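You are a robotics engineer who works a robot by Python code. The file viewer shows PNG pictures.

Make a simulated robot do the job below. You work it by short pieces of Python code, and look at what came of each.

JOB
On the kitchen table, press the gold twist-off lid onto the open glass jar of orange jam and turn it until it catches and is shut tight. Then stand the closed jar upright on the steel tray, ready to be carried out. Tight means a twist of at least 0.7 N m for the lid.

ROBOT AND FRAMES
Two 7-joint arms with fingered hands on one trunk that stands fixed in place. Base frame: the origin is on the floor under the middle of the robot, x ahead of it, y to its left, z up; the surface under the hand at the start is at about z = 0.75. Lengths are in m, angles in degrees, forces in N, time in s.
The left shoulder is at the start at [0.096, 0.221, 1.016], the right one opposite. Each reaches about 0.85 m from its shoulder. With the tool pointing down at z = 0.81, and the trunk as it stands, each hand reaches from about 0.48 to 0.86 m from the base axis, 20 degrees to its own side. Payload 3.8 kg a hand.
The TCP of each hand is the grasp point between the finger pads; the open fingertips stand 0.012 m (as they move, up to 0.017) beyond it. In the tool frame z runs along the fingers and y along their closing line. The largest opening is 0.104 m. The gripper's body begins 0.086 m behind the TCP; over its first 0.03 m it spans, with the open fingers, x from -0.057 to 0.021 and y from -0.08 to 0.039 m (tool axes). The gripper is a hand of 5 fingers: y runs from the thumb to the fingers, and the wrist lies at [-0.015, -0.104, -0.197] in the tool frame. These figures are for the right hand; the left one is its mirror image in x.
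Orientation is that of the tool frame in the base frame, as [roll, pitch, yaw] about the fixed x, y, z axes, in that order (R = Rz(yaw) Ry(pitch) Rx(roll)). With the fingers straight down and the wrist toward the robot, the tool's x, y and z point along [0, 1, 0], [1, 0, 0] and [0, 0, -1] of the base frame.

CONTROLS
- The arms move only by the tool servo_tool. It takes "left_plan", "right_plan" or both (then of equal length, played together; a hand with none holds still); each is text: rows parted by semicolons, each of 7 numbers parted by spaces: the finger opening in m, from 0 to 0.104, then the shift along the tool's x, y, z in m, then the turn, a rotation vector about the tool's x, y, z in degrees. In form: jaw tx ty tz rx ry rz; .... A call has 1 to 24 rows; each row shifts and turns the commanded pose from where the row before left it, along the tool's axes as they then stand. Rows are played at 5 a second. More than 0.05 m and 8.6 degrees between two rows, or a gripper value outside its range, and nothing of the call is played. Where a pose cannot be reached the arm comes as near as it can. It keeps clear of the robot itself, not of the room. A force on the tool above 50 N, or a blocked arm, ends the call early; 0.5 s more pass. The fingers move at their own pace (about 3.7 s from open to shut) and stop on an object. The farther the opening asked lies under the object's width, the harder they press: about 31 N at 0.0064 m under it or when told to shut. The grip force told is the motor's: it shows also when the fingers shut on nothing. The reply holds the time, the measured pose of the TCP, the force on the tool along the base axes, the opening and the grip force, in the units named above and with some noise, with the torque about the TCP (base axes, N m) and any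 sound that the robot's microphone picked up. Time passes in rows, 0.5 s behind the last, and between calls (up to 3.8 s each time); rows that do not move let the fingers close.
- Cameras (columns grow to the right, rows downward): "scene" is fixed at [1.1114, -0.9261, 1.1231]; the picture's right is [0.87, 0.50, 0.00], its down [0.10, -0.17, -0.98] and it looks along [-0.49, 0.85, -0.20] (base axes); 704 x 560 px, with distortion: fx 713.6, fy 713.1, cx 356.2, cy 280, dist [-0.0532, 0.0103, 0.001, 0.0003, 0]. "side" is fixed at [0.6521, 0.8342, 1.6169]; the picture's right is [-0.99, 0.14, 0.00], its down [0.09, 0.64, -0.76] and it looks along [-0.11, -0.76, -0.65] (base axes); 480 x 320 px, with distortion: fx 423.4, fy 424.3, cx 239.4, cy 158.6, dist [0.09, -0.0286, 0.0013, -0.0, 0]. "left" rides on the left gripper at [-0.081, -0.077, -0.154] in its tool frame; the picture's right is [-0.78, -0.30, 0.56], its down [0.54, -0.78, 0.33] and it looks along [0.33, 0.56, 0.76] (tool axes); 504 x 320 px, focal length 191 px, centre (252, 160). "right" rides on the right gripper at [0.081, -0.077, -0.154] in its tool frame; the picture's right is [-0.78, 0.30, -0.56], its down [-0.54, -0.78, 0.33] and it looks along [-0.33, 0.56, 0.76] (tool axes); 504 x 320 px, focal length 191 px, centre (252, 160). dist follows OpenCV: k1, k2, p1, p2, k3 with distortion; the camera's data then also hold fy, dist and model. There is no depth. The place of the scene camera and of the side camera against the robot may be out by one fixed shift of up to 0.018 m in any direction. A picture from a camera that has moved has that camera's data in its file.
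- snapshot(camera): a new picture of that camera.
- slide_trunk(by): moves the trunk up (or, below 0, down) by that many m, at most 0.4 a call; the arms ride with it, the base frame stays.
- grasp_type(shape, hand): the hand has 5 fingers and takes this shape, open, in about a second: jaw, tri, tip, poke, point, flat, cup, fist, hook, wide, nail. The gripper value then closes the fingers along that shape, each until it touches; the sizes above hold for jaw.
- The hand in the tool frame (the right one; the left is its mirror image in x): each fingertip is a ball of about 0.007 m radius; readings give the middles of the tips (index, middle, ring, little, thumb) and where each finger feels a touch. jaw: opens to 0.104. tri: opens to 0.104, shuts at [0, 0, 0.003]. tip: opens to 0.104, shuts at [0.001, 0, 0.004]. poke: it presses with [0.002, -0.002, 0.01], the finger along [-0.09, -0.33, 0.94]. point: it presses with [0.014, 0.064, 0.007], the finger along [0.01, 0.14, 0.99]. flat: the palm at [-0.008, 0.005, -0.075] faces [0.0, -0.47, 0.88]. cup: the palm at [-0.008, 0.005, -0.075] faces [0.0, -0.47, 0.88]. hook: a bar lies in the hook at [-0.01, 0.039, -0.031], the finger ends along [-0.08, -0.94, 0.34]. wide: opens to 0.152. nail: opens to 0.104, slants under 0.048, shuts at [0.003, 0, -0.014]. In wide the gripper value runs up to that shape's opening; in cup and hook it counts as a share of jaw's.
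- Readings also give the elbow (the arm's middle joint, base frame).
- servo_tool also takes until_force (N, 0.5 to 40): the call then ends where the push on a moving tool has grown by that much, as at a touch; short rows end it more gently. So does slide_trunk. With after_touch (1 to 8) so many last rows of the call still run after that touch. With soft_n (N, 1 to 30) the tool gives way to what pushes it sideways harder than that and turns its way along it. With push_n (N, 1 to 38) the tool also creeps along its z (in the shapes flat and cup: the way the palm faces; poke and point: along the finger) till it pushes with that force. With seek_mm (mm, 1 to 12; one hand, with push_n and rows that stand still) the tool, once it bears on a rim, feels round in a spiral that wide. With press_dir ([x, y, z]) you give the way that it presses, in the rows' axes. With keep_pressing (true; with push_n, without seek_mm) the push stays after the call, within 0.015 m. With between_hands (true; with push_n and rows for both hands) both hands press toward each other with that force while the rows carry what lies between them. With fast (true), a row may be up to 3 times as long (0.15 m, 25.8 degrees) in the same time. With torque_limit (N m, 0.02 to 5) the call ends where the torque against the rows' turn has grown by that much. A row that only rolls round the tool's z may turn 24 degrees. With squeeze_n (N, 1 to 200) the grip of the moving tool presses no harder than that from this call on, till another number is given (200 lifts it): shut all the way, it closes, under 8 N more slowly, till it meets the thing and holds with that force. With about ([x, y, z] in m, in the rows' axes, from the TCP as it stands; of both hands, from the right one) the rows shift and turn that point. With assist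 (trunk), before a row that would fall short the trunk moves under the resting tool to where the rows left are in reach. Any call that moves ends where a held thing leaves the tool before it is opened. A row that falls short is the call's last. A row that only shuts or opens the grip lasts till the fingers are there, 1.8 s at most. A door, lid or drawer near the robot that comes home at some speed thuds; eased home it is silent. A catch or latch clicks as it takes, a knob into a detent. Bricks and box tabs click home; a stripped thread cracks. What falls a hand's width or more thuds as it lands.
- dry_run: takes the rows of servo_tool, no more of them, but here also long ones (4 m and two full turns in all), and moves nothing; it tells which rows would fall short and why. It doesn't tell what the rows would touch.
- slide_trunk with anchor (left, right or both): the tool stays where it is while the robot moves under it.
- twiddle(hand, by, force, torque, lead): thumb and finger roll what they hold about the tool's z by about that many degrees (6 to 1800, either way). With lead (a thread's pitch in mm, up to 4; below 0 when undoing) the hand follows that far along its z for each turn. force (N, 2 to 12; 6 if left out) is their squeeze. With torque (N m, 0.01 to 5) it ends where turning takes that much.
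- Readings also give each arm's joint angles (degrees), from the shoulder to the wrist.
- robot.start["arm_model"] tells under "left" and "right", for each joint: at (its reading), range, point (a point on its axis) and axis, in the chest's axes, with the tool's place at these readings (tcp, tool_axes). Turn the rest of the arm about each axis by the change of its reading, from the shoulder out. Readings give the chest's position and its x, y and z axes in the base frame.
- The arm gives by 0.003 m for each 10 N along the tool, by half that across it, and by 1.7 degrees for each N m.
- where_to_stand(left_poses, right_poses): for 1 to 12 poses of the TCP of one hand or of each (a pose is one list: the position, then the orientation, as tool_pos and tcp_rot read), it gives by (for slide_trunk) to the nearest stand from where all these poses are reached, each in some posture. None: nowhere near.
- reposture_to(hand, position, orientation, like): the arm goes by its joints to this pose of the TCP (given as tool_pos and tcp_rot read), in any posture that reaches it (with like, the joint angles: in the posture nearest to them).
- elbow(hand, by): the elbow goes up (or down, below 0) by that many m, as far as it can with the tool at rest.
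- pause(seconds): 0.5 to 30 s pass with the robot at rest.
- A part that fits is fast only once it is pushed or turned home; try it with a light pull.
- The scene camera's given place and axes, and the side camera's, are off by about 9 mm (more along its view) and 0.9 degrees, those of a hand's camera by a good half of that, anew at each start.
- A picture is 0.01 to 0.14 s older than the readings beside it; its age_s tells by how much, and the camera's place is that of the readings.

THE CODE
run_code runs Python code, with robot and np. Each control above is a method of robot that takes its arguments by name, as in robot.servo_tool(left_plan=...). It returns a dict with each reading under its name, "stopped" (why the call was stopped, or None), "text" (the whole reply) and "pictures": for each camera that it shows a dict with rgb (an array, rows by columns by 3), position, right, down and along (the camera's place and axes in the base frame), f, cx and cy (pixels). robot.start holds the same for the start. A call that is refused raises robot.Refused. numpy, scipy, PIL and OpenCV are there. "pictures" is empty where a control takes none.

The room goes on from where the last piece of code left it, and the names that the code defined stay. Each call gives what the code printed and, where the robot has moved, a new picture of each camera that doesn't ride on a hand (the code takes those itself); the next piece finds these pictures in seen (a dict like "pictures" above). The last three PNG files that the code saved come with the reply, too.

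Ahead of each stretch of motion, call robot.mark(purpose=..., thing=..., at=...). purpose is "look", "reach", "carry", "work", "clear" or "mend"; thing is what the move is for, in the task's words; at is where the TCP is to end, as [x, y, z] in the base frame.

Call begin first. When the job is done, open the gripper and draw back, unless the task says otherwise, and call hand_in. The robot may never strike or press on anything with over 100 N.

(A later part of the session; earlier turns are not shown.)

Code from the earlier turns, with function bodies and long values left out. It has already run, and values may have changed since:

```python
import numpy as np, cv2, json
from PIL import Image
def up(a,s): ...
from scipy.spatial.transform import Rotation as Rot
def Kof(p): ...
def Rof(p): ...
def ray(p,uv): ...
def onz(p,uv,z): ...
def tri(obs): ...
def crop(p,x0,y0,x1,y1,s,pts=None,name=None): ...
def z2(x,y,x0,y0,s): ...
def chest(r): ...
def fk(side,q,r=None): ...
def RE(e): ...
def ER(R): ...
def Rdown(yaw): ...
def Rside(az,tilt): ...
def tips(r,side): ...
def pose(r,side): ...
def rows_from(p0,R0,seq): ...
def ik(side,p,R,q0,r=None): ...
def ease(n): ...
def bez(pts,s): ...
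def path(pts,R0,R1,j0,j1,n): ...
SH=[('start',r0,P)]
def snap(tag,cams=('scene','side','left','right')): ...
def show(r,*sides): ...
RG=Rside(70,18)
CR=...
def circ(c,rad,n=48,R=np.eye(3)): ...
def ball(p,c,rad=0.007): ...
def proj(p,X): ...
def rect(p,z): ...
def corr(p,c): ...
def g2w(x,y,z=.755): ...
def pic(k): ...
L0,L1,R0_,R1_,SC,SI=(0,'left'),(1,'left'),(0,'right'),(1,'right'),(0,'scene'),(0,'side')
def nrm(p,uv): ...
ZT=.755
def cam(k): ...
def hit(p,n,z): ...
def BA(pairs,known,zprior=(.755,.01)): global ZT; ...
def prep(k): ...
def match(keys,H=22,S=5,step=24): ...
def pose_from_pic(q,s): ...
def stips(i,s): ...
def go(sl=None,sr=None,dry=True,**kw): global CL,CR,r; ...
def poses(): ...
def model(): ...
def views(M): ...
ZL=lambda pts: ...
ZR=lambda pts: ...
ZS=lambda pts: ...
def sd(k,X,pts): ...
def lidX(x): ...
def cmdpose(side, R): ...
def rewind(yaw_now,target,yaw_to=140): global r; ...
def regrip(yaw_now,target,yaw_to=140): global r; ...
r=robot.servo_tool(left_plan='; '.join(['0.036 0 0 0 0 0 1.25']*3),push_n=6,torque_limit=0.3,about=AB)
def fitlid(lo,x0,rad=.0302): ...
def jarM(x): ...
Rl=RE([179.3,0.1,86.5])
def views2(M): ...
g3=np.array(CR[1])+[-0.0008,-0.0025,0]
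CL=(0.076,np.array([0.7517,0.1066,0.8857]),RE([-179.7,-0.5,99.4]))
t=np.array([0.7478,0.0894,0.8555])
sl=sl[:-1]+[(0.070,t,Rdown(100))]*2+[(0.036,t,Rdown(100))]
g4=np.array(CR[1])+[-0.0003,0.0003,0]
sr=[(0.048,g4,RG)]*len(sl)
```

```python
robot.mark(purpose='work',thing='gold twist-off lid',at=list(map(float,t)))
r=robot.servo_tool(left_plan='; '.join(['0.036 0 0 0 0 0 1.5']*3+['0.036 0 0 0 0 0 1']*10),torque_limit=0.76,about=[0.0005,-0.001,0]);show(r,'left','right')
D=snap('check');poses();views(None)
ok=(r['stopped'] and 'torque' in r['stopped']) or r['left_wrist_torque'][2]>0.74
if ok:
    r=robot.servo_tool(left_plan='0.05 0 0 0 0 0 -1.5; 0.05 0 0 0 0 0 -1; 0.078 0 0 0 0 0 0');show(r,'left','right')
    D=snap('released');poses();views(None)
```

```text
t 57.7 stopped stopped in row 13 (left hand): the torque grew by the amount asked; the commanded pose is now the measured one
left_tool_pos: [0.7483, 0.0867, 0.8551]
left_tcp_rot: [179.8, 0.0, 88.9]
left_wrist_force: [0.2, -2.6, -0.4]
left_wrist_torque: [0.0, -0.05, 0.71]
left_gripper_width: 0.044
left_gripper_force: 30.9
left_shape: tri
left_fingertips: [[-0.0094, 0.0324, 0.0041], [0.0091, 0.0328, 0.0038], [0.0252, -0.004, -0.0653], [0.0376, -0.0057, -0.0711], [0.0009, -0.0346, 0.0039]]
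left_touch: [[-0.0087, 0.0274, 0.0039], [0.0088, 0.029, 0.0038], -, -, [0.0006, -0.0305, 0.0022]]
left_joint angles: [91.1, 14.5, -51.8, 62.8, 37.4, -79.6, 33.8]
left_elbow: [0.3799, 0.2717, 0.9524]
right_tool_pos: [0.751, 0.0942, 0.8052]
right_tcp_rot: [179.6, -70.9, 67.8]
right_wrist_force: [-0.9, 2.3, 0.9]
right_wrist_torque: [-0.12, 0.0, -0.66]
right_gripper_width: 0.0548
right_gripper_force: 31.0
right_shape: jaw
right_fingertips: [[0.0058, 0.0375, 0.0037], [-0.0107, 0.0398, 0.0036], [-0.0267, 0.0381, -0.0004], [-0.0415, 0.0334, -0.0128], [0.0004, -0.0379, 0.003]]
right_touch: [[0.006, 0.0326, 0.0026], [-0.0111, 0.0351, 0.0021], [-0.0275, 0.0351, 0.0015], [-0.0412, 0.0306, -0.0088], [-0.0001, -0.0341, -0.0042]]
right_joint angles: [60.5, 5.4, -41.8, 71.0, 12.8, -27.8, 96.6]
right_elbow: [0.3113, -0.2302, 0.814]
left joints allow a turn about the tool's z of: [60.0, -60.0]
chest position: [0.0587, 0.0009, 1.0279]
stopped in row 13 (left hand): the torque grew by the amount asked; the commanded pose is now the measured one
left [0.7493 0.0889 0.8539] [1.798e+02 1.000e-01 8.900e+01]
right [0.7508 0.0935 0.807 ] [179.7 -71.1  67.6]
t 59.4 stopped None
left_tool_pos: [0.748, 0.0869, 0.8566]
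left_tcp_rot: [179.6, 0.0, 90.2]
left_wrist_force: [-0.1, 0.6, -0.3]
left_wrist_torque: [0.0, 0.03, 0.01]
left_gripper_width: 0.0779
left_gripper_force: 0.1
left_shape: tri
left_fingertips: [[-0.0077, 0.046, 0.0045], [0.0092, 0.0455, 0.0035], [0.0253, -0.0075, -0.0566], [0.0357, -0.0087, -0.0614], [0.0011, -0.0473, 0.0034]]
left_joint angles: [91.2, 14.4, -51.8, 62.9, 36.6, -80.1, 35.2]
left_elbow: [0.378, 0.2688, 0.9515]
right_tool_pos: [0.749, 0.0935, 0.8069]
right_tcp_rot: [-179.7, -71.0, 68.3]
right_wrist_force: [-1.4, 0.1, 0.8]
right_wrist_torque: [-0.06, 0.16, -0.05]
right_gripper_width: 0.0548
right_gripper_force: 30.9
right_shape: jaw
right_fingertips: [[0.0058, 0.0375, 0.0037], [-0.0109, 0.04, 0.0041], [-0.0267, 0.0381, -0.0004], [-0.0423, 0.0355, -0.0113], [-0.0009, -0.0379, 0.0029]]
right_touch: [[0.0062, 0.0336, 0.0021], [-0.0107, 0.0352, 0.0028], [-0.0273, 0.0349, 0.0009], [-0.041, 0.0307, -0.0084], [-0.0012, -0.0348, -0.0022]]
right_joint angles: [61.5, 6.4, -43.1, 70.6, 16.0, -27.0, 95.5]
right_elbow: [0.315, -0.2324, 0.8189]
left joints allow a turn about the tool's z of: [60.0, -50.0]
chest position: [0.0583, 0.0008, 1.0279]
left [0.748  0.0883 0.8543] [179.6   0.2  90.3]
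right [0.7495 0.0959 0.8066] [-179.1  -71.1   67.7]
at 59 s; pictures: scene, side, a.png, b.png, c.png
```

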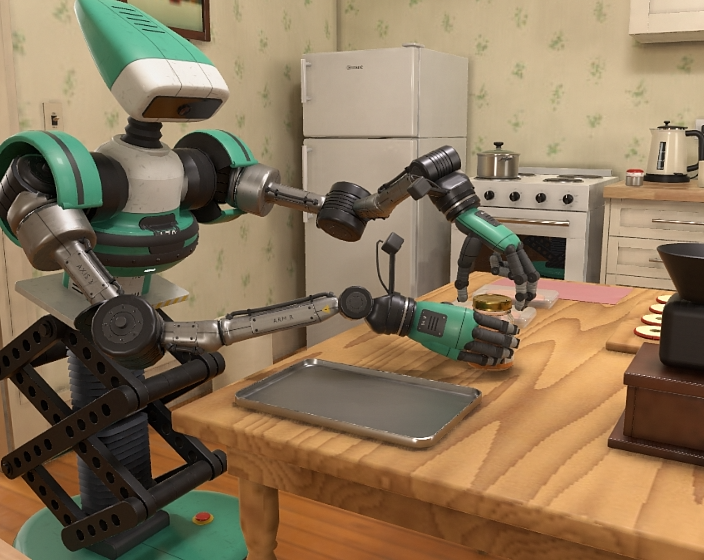

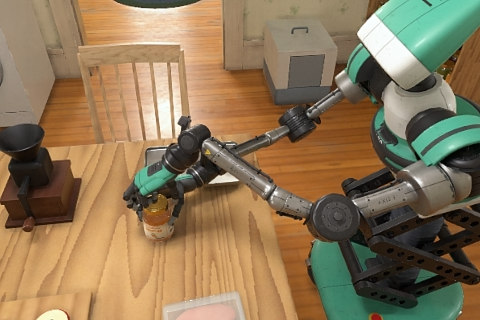

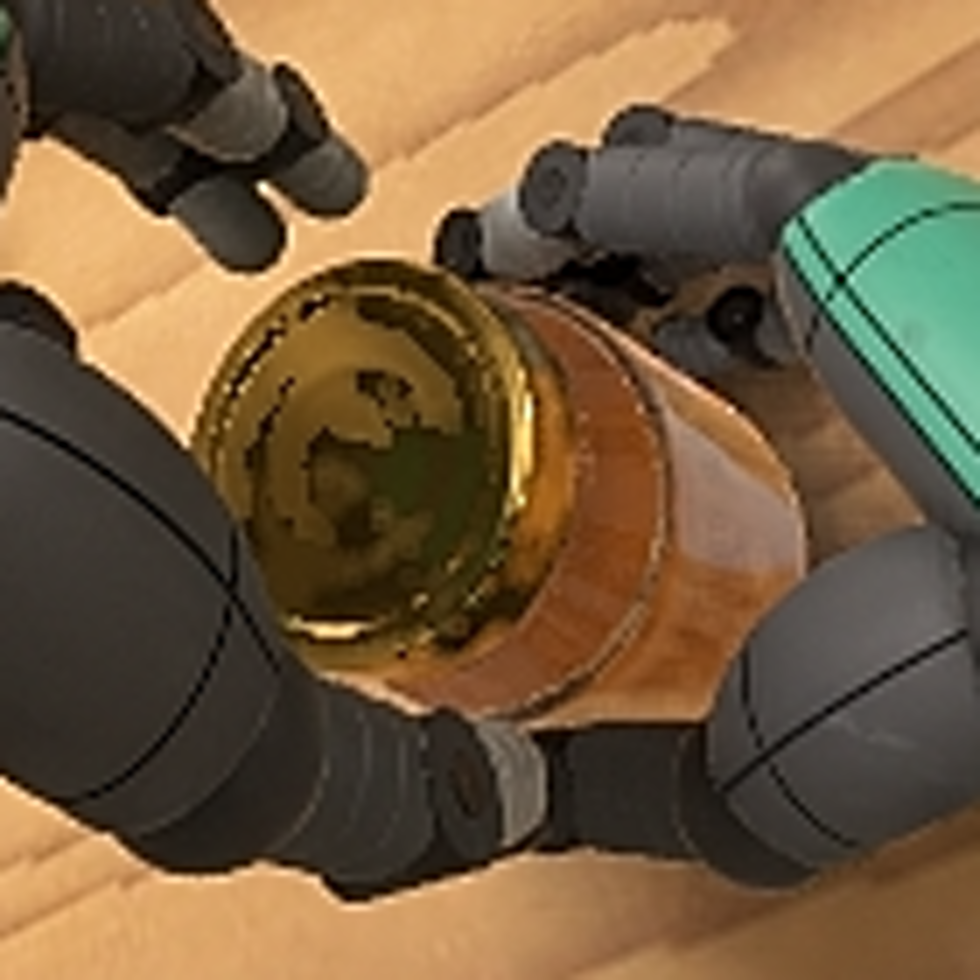

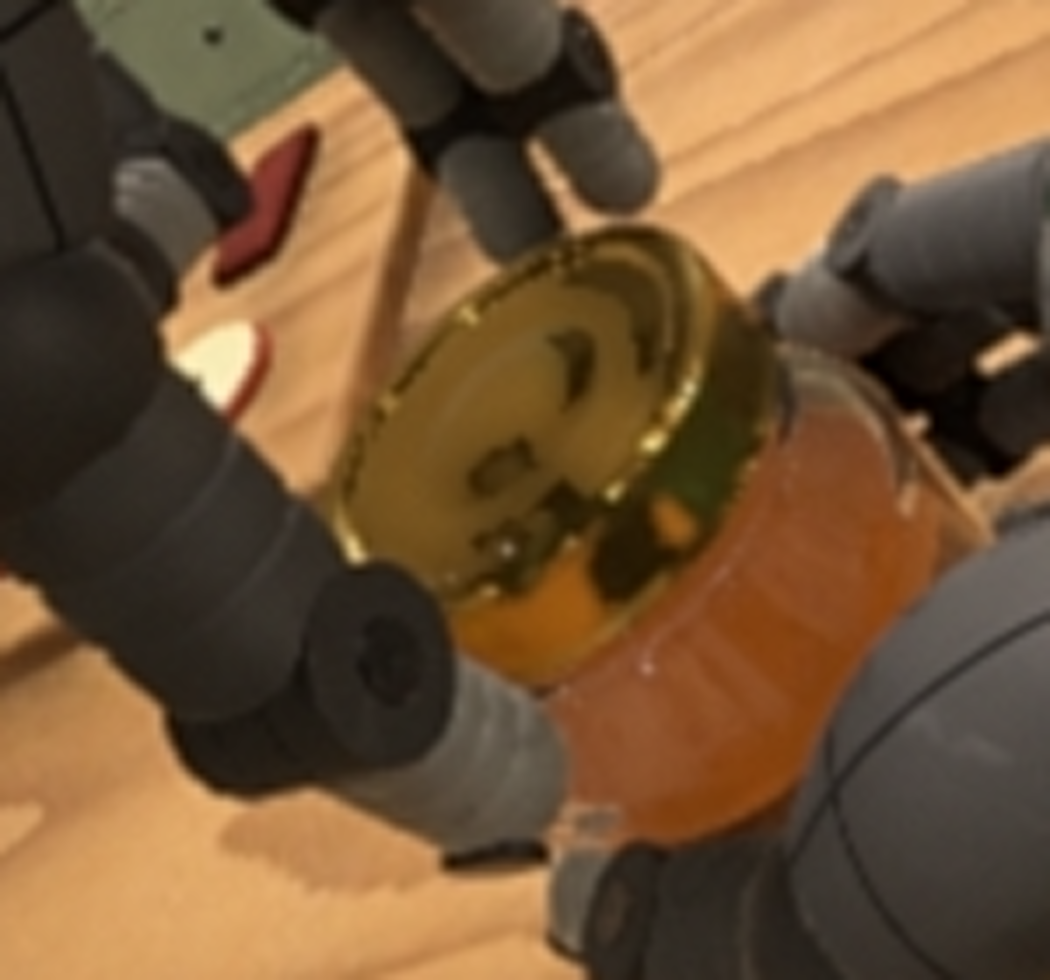

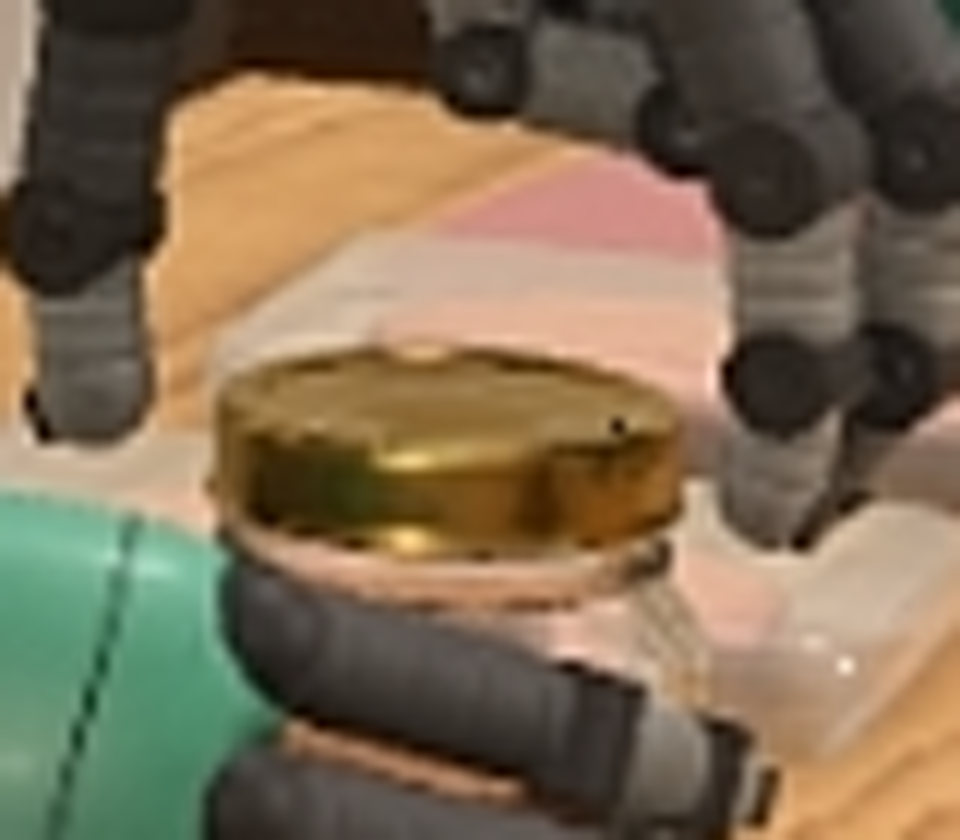

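```python
names=[s[0] for s in SH];print(names)
def unwrap(k,c,rad,a0,a1,z0,z1,da=.25,dz=.00013):
    a,z=np.meshgrid(np.radians(np.arange(a0,a1,da)),np.arange(z1,z0,-dz))
    uv=proj(cam(k),np.c_[c[0]+rad*np.cos(a).ravel(),c[1]+rad*np.sin(a).ravel(),z.ravel()]).astype(np.float32)
    return cv2.remap(pic(k)['rgb'],uv[:,0].reshape(a.shape),uv[:,1].reshape(a.shape),cv2.INTER_CUBIC)
cen={'turn2':(.7467,.094),'turn3':(.7472,.094),'tight':(.748,.0928),'settled':(.7473,.0903),'regrip':(.747,.0903),'check':(.7478,.089),'released':(.7472,.0897)}
U={n:unwrap((names.index(n),'side'),c,.036,30,170,.762,.805,dz=.0003) for n,c in cen.items()}
Image.fromarray(np.vstack(list(U.values()))).save('a.png')
ref=U['settled'][20:-10,110:400,2].astype(np.float32)
for n,u in U.items():
    c=cv2.matchTemplate(u[...,2].astype(np.float32),ref,cv2.TM_CCOEFF_NORMED);iy,ix=np.unravel_index(c.argmax(),c.shape);print(n,'jar turn',(ix-110)*.25,iy-20,c.max().round(2))
V={n:unwrap((names.index(n),'right'),c,.0302,135,295,.841,.859) for n,c in cen.items()}
W={n:unwrap((names.index(n),'scene'),c,.0302,210,370,.841,.859) for n,c in cen.items()}
Image.fromarray(np.hstack([np.vstack(list(V.values())),np.vstack(list(W.values()))])).save('b.png')
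```

```text
['start', 'pre', 'around', 'closed', 'hover', 'set', 'turn1', 'turn1b', 'rew1', 'turn2', 'turn3', 'tight', 'tight2', 'off', 'settled', 'regrip', 'check', 'released']
turn2 jar turn 3.0 -3 0.89
turn3 jar turn 2.0 -5 0.91
tight jar turn -2.5 -7 0.83
settled jar turn 0.0 0 1.0
regrip jar turn -0.25 -6 0.82
check jar turn -6.25 -1 0.86
released jar turn -3.75 -2 0.85
at 59 s; pictures: a.png, b.png
```

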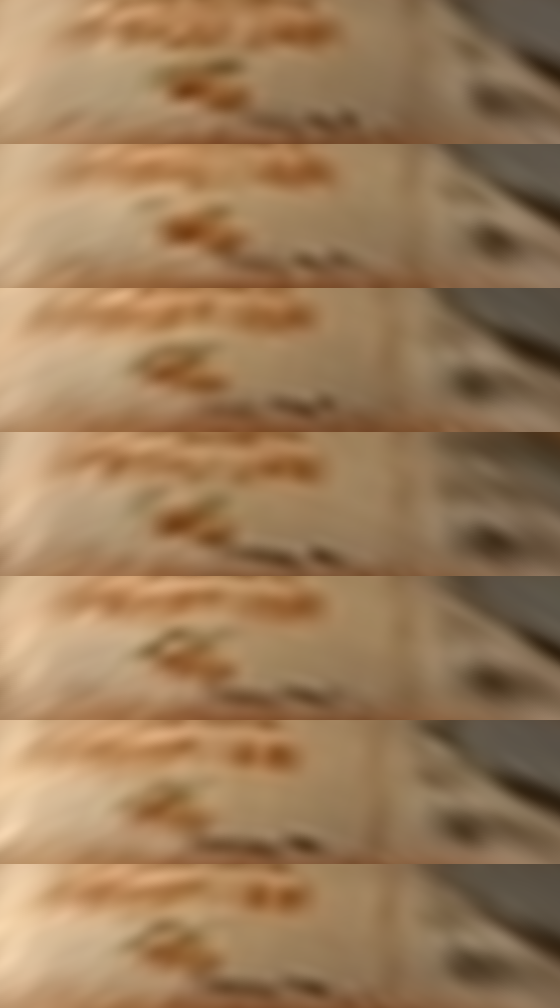

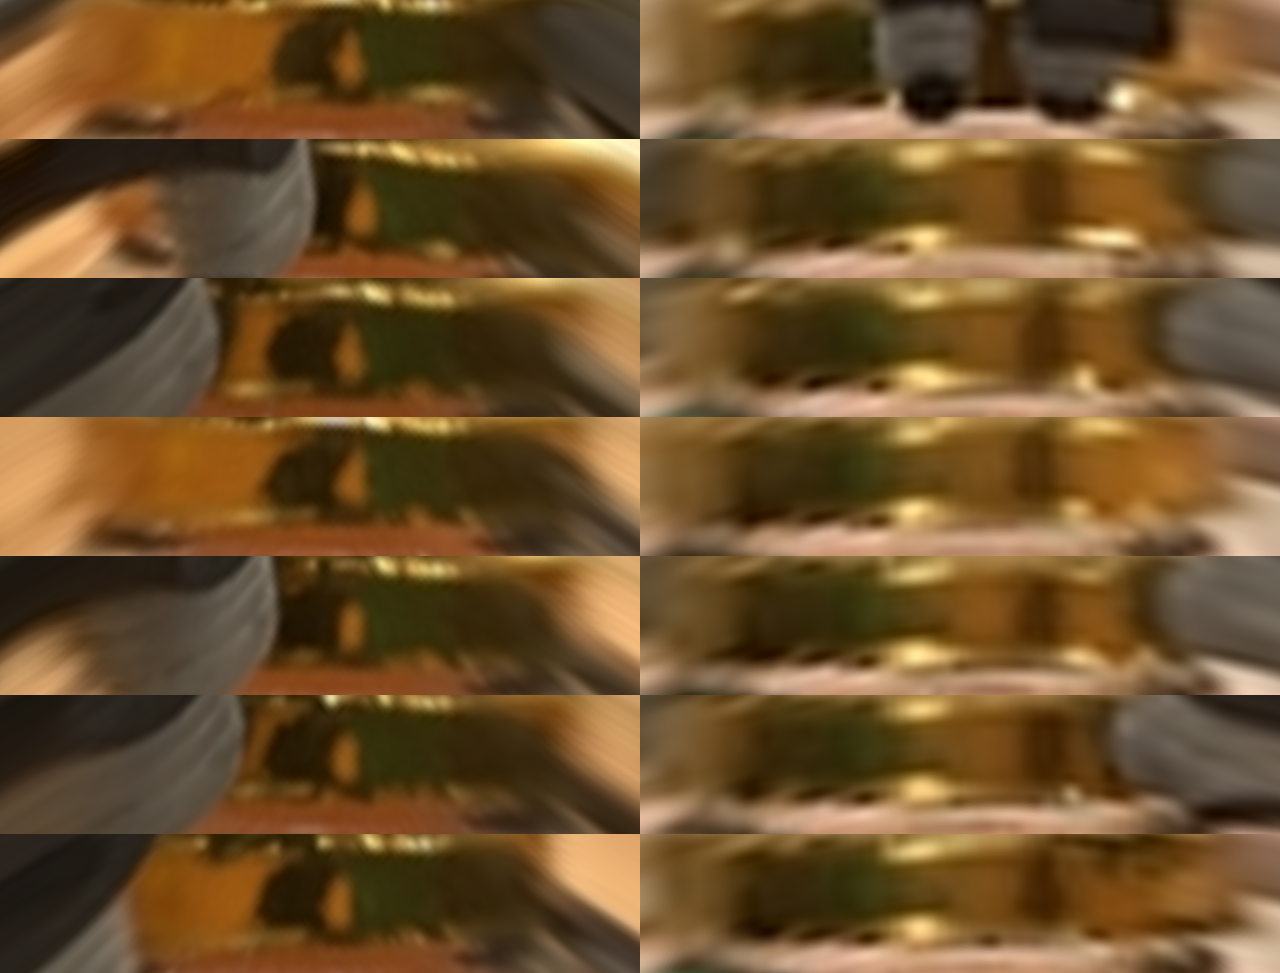

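```python
def rectM(x0,x1,y0,y1,z,n=40):
    s=np.linspace(0,1,n)
    return np.vstack([np.c_[x0+(x1-x0)*s,0*s+y,0*s+z] for y in(y0,y1)]+[np.c_[0*s+x,y0+(y1-y0)*s,0*s+z] for x in(x0,x1)])
M=np.vstack([rectM(.507,.797,-.241,-.054,.767)])
crop(cam(SC),225,345,495,460,5,proj(cam(SC),M),'a.png');crop(cam(R0_),145,85,280,235,6,proj(cam(R0_),M),'b.png')
pl,Rl=pose_from_pic(D['left'],'left');pr,Rr=pose_from_pic(D['right'],'right')
CL=(0.078,cmdpose('left',Rl),Rl);print(CL[1],cmdpose('right',RG),CR[1])
Jn=np.array([.7472,.0897]);TR=np.array([0.652,-0.144])
Rz=Rot.from_euler('z',-15,degrees=True).as_matrix();RP=Rz@RG
off=np.array(CR[1])-np.array([*Jn,ZT]);pp=np.array([*TR,ZT])+Rz@off;print('place',pp)
nL=6
sl=path([CL[1],CL[1]+[0,0,0.10],[0.68,0.17,0.97],[0.57,0.25,0.97]],Rl,Rdown(90),None,0.09,15)
sr=[(0.048,CR[1],RG)]*nL+path([CR[1],CR[1]+[0,0,0.07],[0.70,-0.03,0.875],pp+[0,0,0.075],pp+[0,0,0.012]],RG,RP,None,0.048,18)
sl+=[sl[-1]]*(len(sr)-len(sl))
for a,b in zip(sl,sr): print(np.round(a[1],3),np.round(b[1],3),round(b[1][2]-off[2],3))
print(robot.dry_run(left_plan=rows_from(CL[1],CL[2],sl),right_plan=rows_from(CR[1],CR[2],sr))['text'])
q=np.array(r['right_joint angles'])
for j,p,R in sr[nL::3]+sr[-1:]:
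    q,e=ik('right',p,R,q);print(np.round(q),round(e,1),fk('right',q)[2][3].round(3))
```

```text
[0.74814925 0.08756646 0.85529243] [0.74877577 0.09361112 0.80673738] [0.74868051 0.09539076 0.80576393]
place [ 0.65490294 -0.13888633  0.80576393]
[0.748 0.088 0.859] [0.749 0.095 0.806] 0.752
[0.748 0.088 0.868] [0.749 0.095 0.806] 0.752
[0.746 0.09  0.882] [0.749 0.095 0.806] 0.752
[0.743 0.094 0.898] [0.749 0.095 0.806] 0.752
[0.736 0.102 0.915] [0.749 0.095 0.806] 0.752
[0.725 0.114 0.931] [0.749 0.095 0.806] 0.752
[0.71  0.13  0.945] [0.749 0.095 0.808] 0.754
[0.69  0.149 0.955] [0.748 0.095 0.814] 0.76
[0.668 0.17  0.962] [0.747 0.092 0.823] 0.769
[0.644 0.191 0.966] [0.745 0.086 0.833] 0.779
[0.621 0.21  0.968] [0.741 0.075 0.844] 0.79
[0.6   0.227 0.97 ] [0.734 0.057 0.853] 0.8
[0.584 0.24  0.97 ] [0.724 0.034 0.861] 0.807
[0.574 0.247 0.97 ] [0.713 0.006 0.866] 0.813
[0.57 0.25 0.97] [ 0.701 -0.025  0.869] 0.815
[0.57 0.25 0.97] [ 0.689 -0.055  0.868] 0.814
[0.57 0.25 0.97] [ 0.678 -0.082  0.865] 0.811
[0.57 0.25 0.97] [ 0.669 -0.104  0.859] 0.805
[0.57 0.25 0.97] [ 0.663 -0.12   0.851] 0.797
[0.57 0.25 0.97] [ 0.658 -0.131  0.842] 0.788
[0.57 0.25 0.97] [ 0.656 -0.136  0.833] 0.779
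[0.57 0.25 0.97] [ 0.655 -0.138  0.825] 0.771
[0.57 0.25 0.97] [ 0.655 -0.139  0.82 ] 0.766
[0.57 0.25 0.97] [ 0.655 -0.139  0.818] 0.764
every row is in reach
left fingertips at the last pose, as now bent (base frame): [[0.617, 0.242, 0.967], [0.617, 0.259, 0.967], [0.563, 0.275, 1.028], [0.563, 0.286, 1.033], [0.523, 0.251, 0.968]]
right fingertips at the last pose, as now bent (base frame): [[0.683, -0.155, 0.826], [0.683, -0.161, 0.81], [0.677, -0.168, 0.796], [0.664, -0.178, 0.786], [0.621, -0.113, 0.819]]
[ 62.   7. -44.  70.  19. -25.  94.] 0.0 [ 0.317 -0.238  0.823]
[ 62.   8. -42.  76.  16. -30.  96.] 0.0 [ 0.315 -0.244  0.821]
[ 57.  16. -38.  90.  16. -38.  99.] 0.0 [ 0.296 -0.283  0.81 ]
[ 48.  29. -31. 105.  19. -41. 101.] 0.0 [ 0.251 -0.348  0.801]
[ 37.  37. -24. 113.  20. -39. 103.] 0.0 [ 0.203 -0.389  0.8  ]
[ 31.  37. -22. 113.  16. -36. 104.] 0.0 [ 0.18  -0.391  0.791]
[ 31.  37. -21. 113.  15. -35. 104.] 0.0 [ 0.177 -0.388  0.788]
at 59 s; pictures: scene, side, a.png, b.png
```

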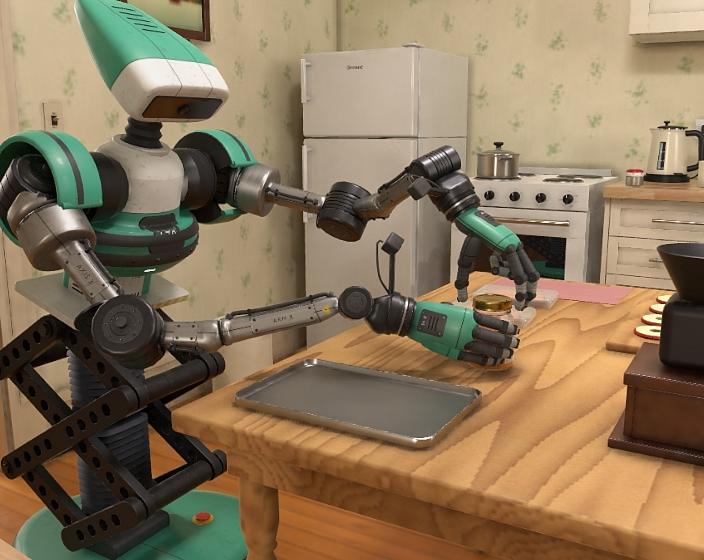

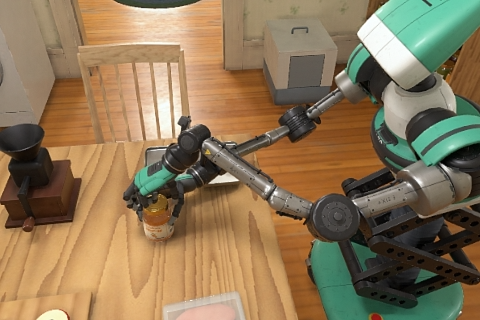

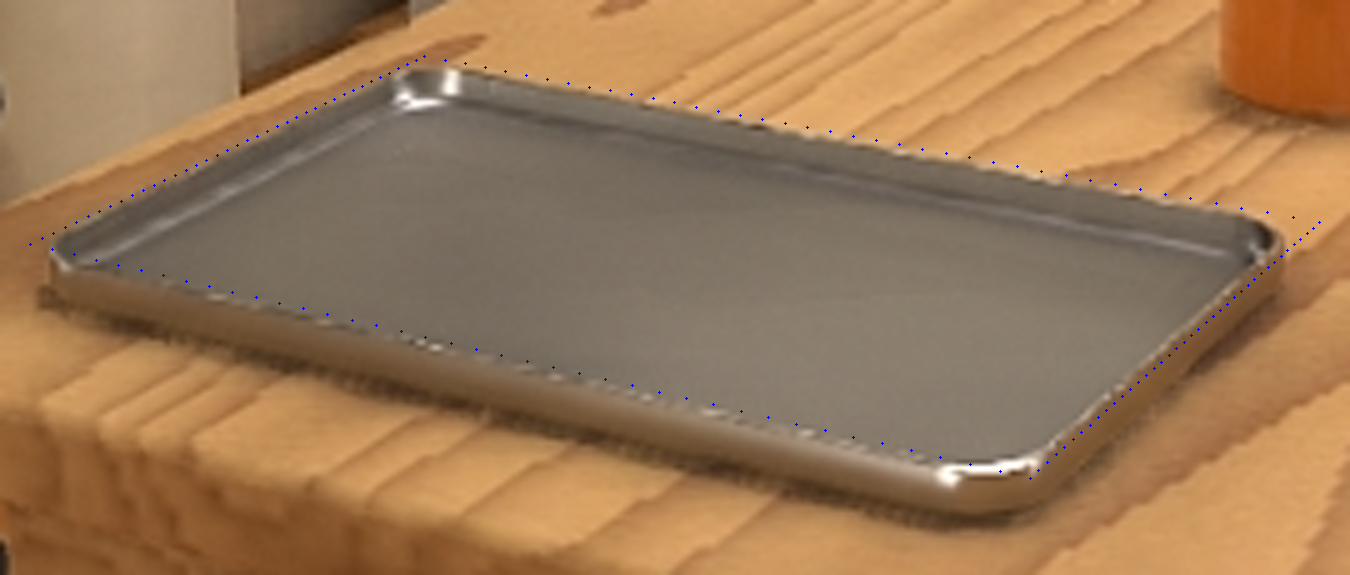

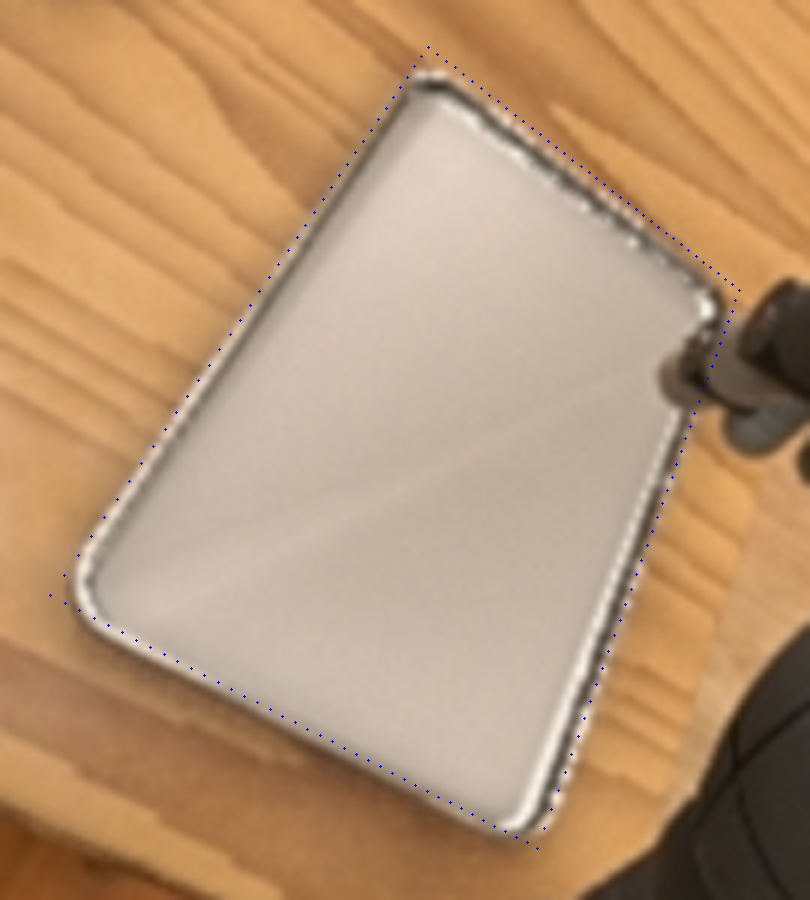

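```python
sl=path([CL[1],CL[1]+[0,0,0.10],[0.68,0.17,0.97],[0.57,0.25,0.97]],Rl,Rdown(90),None,0.09,12)
robot.mark(purpose='clear',thing='gold twist-off lid',at=[0.57,0.25,0.97])
go(sl);show(r,'left_t','left_w','right_g','right_w')
assert not r['stopped']
sr=path([CR[1],CR[1]+[0,0,0.06],[0.70,-0.03,0.865],pp+[0,0,0.065],pp+[0,0,0.012]],RG,RP,None,0.048,17)
robot.mark(purpose='carry',thing='closed jar of orange jam',at=[float(pp[0]),float(pp[1]),float(pp[2]+0.002)])
go(sr=sr);show(r,'right');D=snap('overtray');poses()
def views3(M):
    i=len(SH)-1
    k=(i,'scene');crop(cam(k),225,270,495,460,4,proj(cam(k),M),'a.png')
    k=(i,'right');crop(cam(k),150,105,300,245,7,proj(cam(k),M),'b.png')
    k=(i,'side');crop(cam(k),130,110,270,205,7,proj(cam(k),M),'c.png')
views3(jarM(np.array([*TR,0.8575+.012,0,0])))
```

```text
t 62.2 stopped None
left_tool_pos: [0.5724, 0.2514, 0.9707]
left_tcp_rot: [-179.8, -0.2, 89.7]
left_wrist_force: [-0.8, -0.6, -0.8]
left_wrist_torque: [-0.02, -0.05, 0.03]
right_wrist_force: [-1.0, 0.1, -0.4]
right_wrist_torque: [-0.14, 0.1, -0.04]
right_gripper_width: 0.0548
right_gripper_force: 30.8
left joints allow a turn about the tool's z of: [120.0, -130.0]
chest position: [0.0583, 0.0009, 1.0281]
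t 66.4 stopped None
right_tool_pos: [0.6507, -0.1372, 0.8211]
right_tcp_rot: [179.8, -71.3, 53.8]
right_wrist_force: [0.5, 0.7, -5.2]
right_wrist_torque: [0.01, -0.04, 0.01]
right_gripper_width: 0.0548
right_gripper_force: 30.6
right_shape: jaw
right_fingertips: [[0.0058, 0.0375, 0.0037], [-0.0109, 0.04, 0.0041], [-0.0267, 0.0381, -0.0004], [-0.0432, 0.0336, -0.0123], [0.0004, -0.0384, 0.0026]]
right_touch: [[0.0059, 0.0344, 0.0025], [-0.0107, 0.0352, 0.0029], [-0.0277, 0.0352, 0.0016], [-0.0414, 0.0293, -0.0082], [-0.0006, -0.0337, -0.0015]]
right_joint angles: [29.7, 36.1, -20.7, 115.2, 12.2, -38.1, 105.9]
right_elbow: [0.1745, -0.3875, 0.7832]
right joints allow a turn about the tool's z of: [130.0, -340.0]
chest position: [0.059, 0.0006, 1.0276]
left [0.5733 0.252  0.9712] [-179.6   -0.2   89.8]
right [ 0.6497 -0.1363  0.8219] [-179.8  -71.4   53.3]
at 66 s; pictures: scene, side, a.png, b.png, c.png
```

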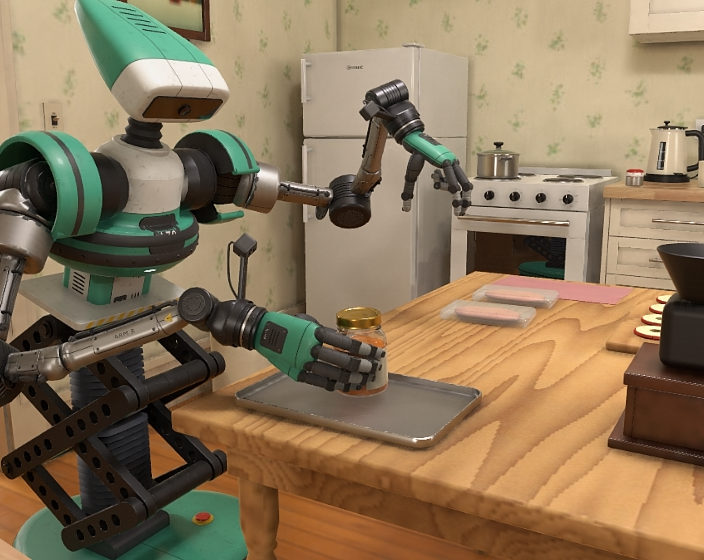

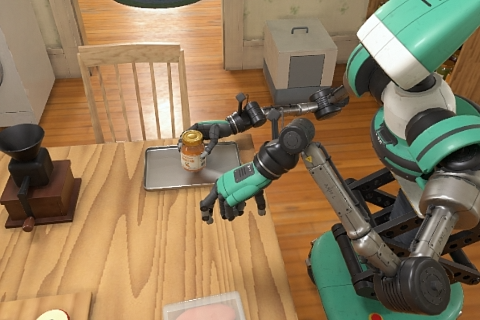

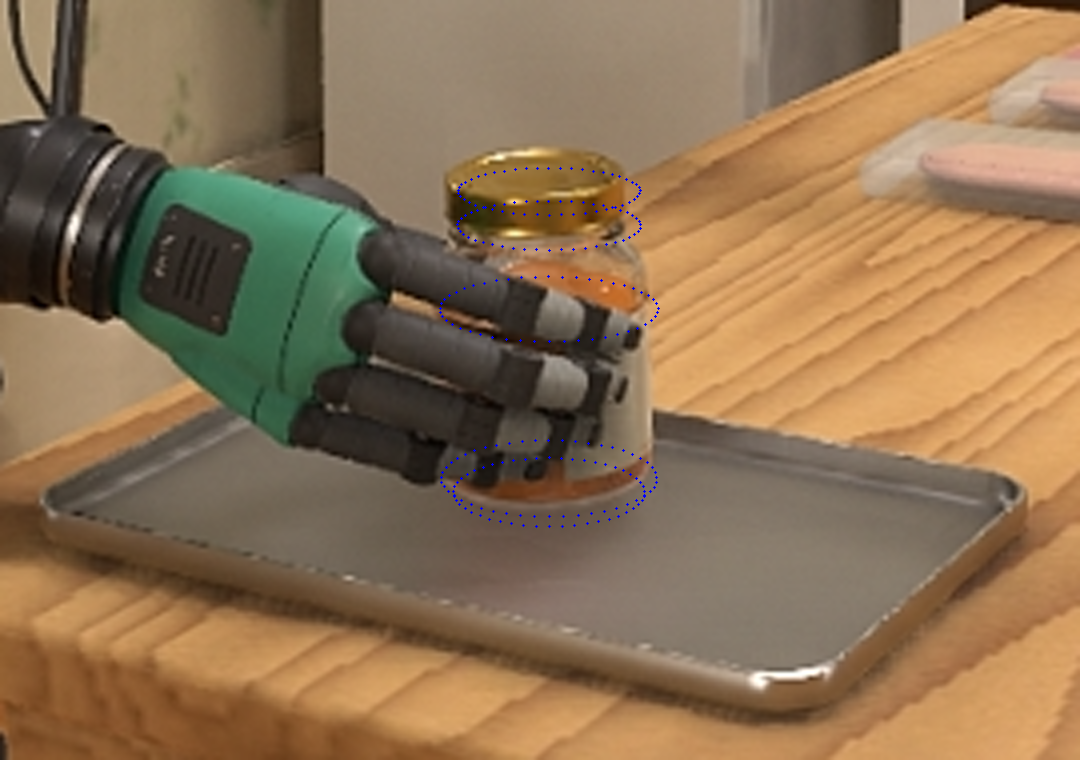

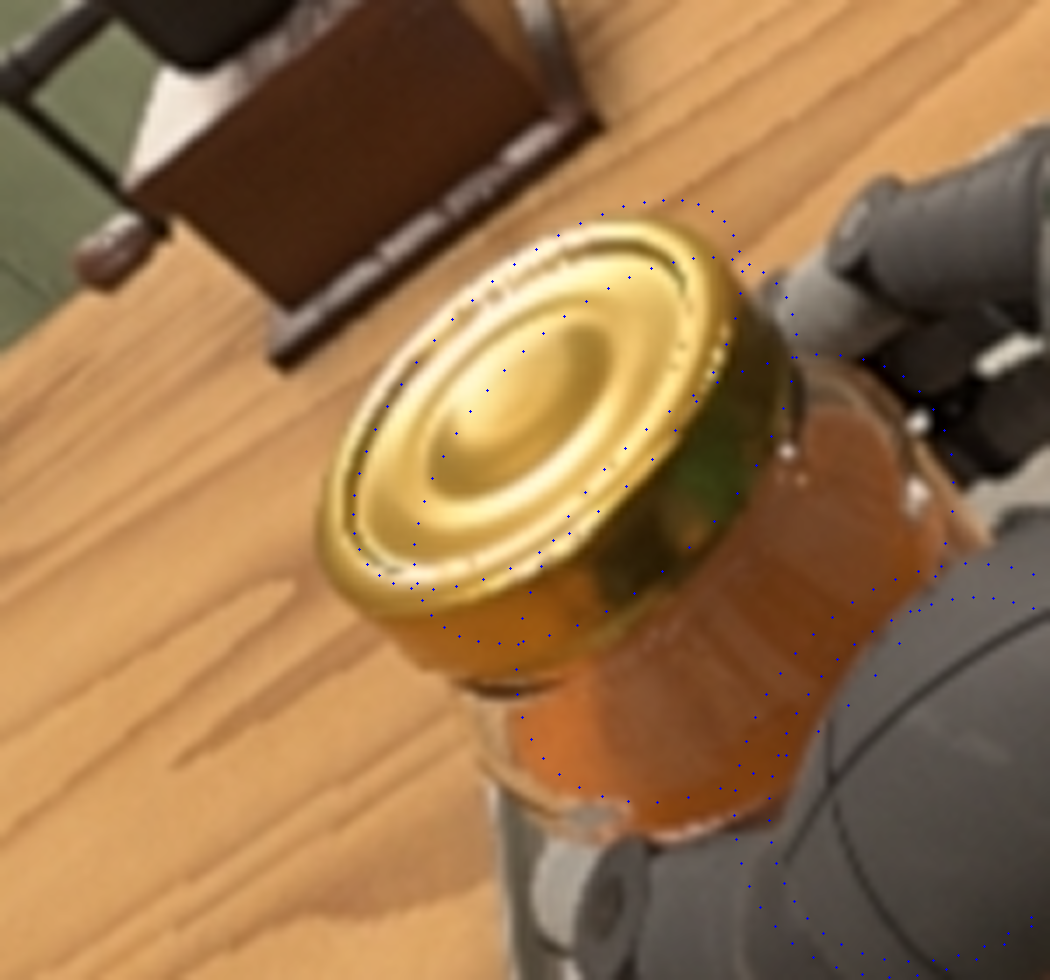

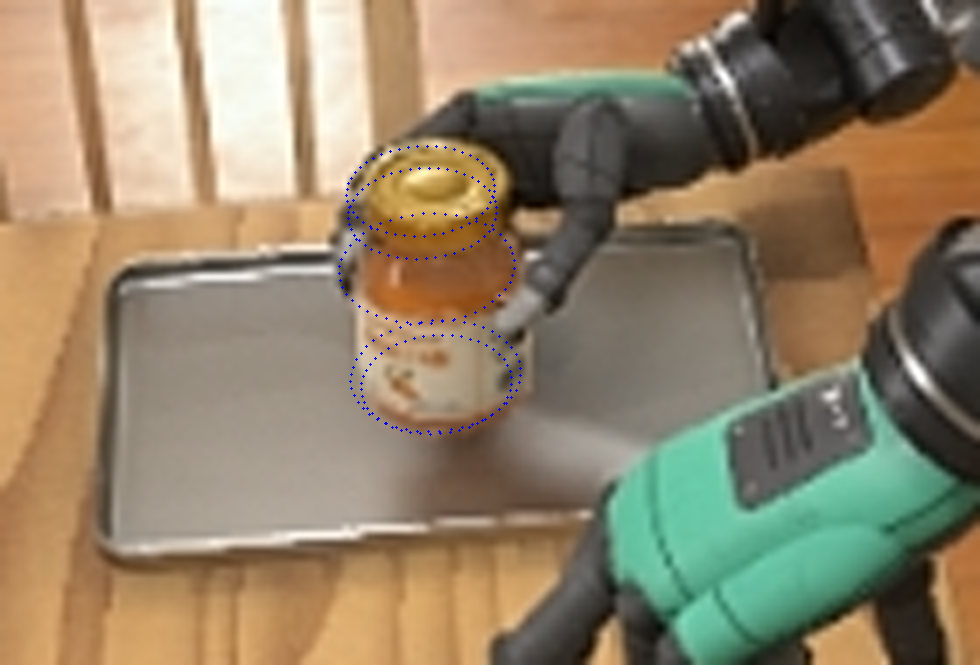

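```python
RP2=Rot.from_rotvec(np.radians(1.8)*np.array([-0.45,0.89,0])).as_matrix()@RP
b=np.array(CR[1])
sr=[(0.048,b-[0,0,dz],RP2) for dz in(0.003,0.006,0.009,0.011,0.0125,0.014,0.0155,0.017,0.0185,0.020,0.0215)]
go(sr=sr,until_force=5);show(r,'right');D=snap('ontray');poses()
views3(jarM(np.array([0.648,-0.142,0.8575+.002,0,0])))
```

```text
t 68.5 stopped stopped in row 8 (right hand): the force on the tool changed by as much as was asked; the commanded pose now lies on the row's line, as far along as the tool got
right_tool_pos: [0.6494, -0.1366, 0.8104]
right_tcp_rot: [-179.0, -69.5, 52.7]
right_wrist_force: [-0.3, 0.5, -0.8]
right_wrist_torque: [-0.09, -0.07, -0.02]
right_gripper_width: 0.0548
right_gripper_force: 31.5
right_shape: jaw
right_fingertips: [[0.0058, 0.0375, 0.0037], [-0.0109, 0.04, 0.0041], [-0.0267, 0.0381, -0.0004], [-0.0422, 0.0345, -0.012], [0.0004, -0.0384, 0.0026]]
right_touch: [[0.0062, 0.0329, 0.0016], [-0.0118, 0.0352, 0.0038], [-0.0267, 0.0352, 0.0015], [-0.0417, 0.0299, -0.0088], [-0.0002, -0.0355, -0.0022]]
right_joint angles: [29.8, 35.9, -21.4, 114.4, 12.2, -38.8, 105.1]
right_elbow: [0.1778, -0.3833, 0.7813]
right joints allow a turn about the tool's z of: [130.0, -340.0]
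chest position: [0.0585, 0.0007, 1.0276]
stopped in row 8 (right hand): the force on the tool changed by as much as was asked; the commanded pose now lies on the row's line, as far along as the tool got
left [0.5728 0.2522 0.9713] [-179.7   -0.2   89.8]
right [ 0.6497 -0.1363  0.8099] [-178.7  -69.7   52.3]
at 68 s; pictures: scene, side, a.png, b.png, c.png
```

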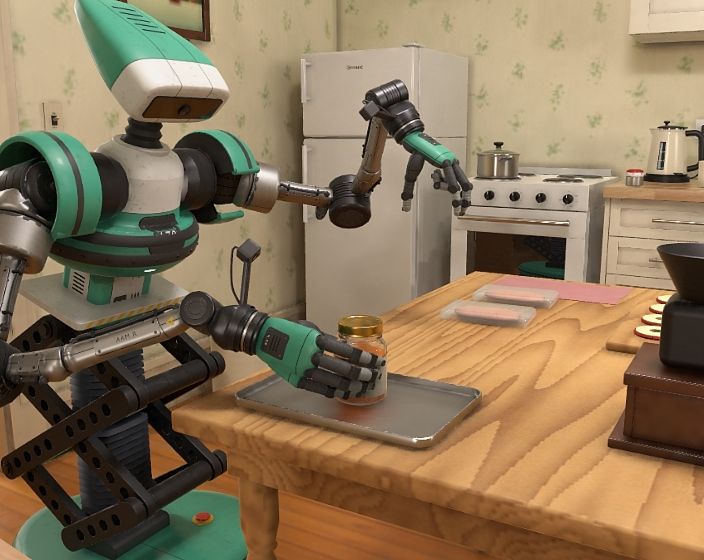

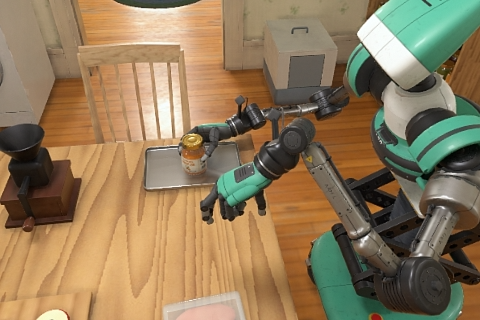

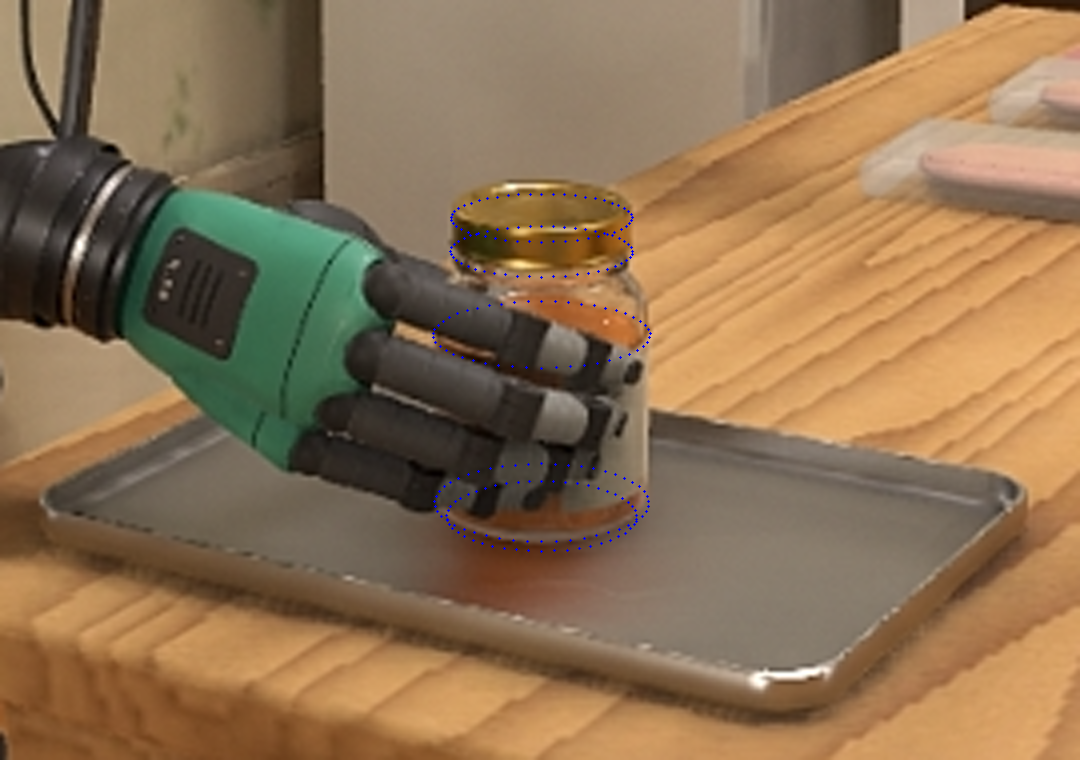

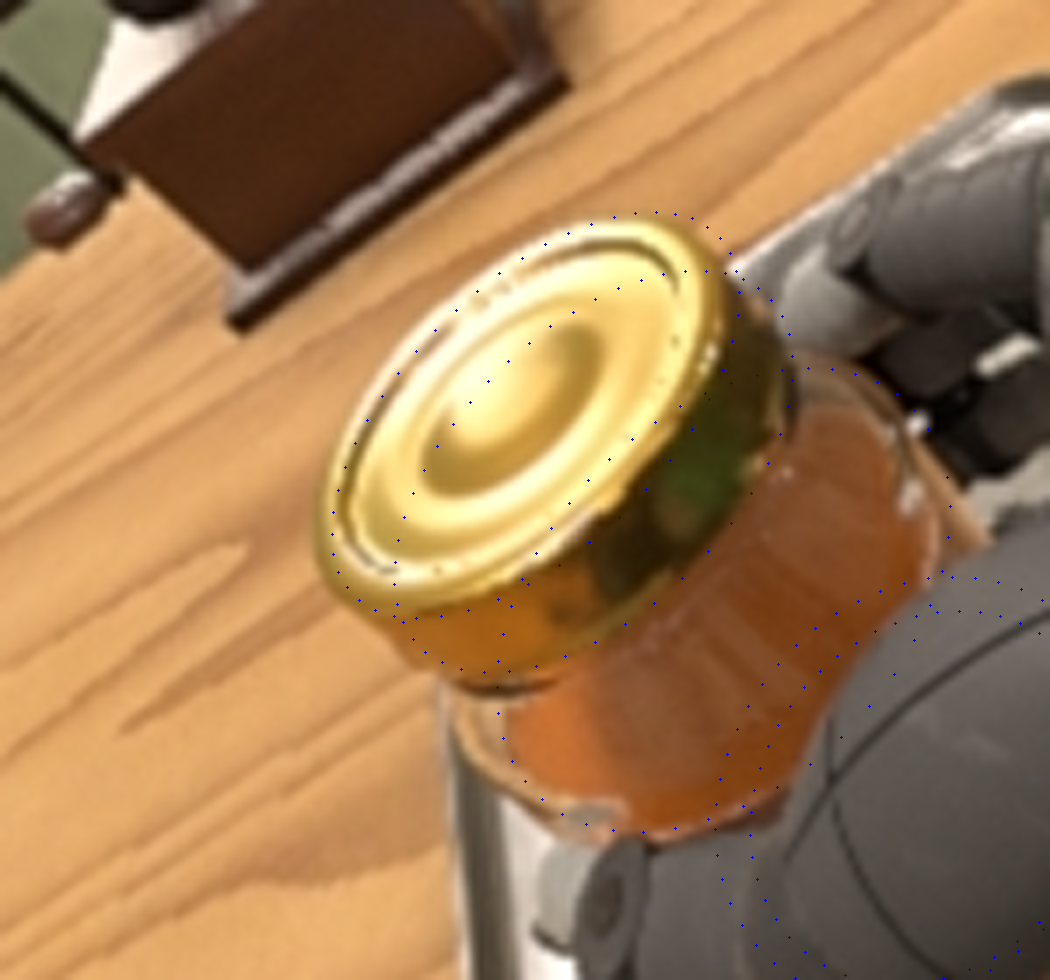

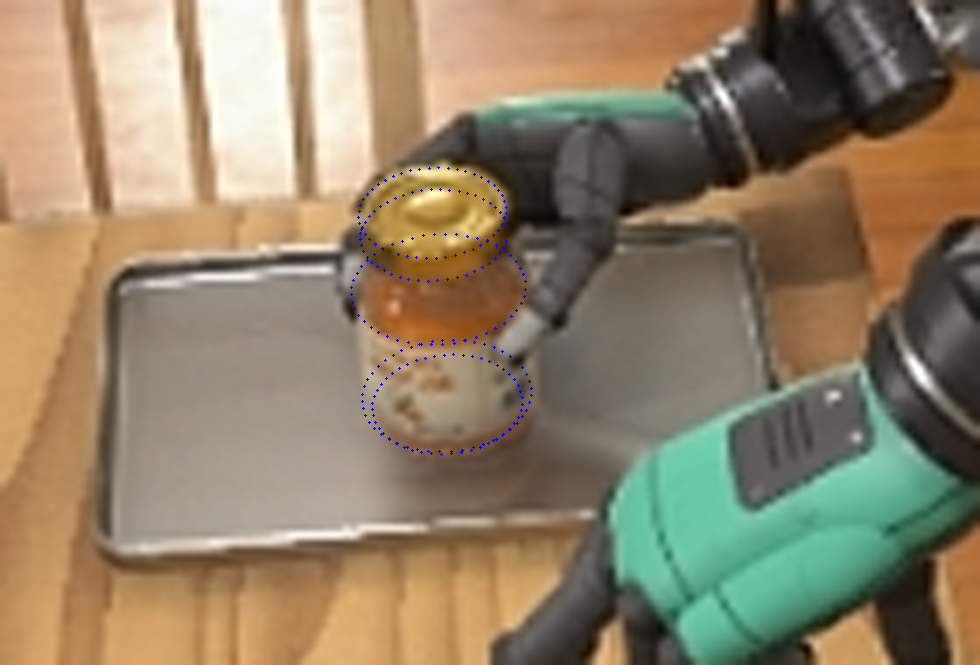

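```python
c=cmdpose('right',RP2);CR=(0.048,c,RP2);zt=RP2[:,2]
end=c-0.13*zt+[0,0,0.075]
sr=[(0.10,c,RP2)]+path([c,c-0.07*zt+[0,0,0.008],c-0.115*zt+[0,0,0.03],end],RP2,RP2,None,0.10,11)
robot.mark(purpose='clear',thing='closed jar of orange jam',at=list(map(float,end)))
go(sr=sr);show(r,'right');D=snap('end');poses()
i=len(SH)-1
crop(cam((i,'scene')),225,270,495,460,4,None,'a.png');crop(cam((i,'side')),130,110,270,205,7,None,'b.png');crop(cam((i,'right')),0,0,504,320,2,None,'c.png')
```

```text
t 73.0 stopped None
right_tool_pos: [0.5786, -0.2351, 0.93]
right_tcp_rot: [-178.7, -69.8, 52.5]
right_wrist_force: [-1.0, 0.2, 0.3]
right_wrist_torque: [-0.02, -0.03, -0.04]
right_gripper_width: 0.097
right_gripper_force: 0.1
right_shape: jaw
right_fingertips: [[0.0066, 0.0548, 0.0047], [-0.0106, 0.0565, 0.0029], [-0.0276, 0.058, 0.0002], [-0.0425, 0.0557, -0.0188], [-0.0002, -0.058, 0.0019]]
right_joint angles: [10.8, 63.1, 10.1, 132.5, 40.6, -40.8, 107.8]
right_elbow: [0.1111, -0.4863, 0.8875]
right joints allow a turn about the tool's z of: [110.0, -360.0]
chest position: [0.0589, -0.0002, 1.0272]
left [0.5729 0.2521 0.9716] [-179.7   -0.2   89.8]
right [ 0.5801 -0.2345  0.9298] [-178.3  -69.8   52. ]
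at 73 s; pictures: scene, side, a.png, b.png, c.png
```

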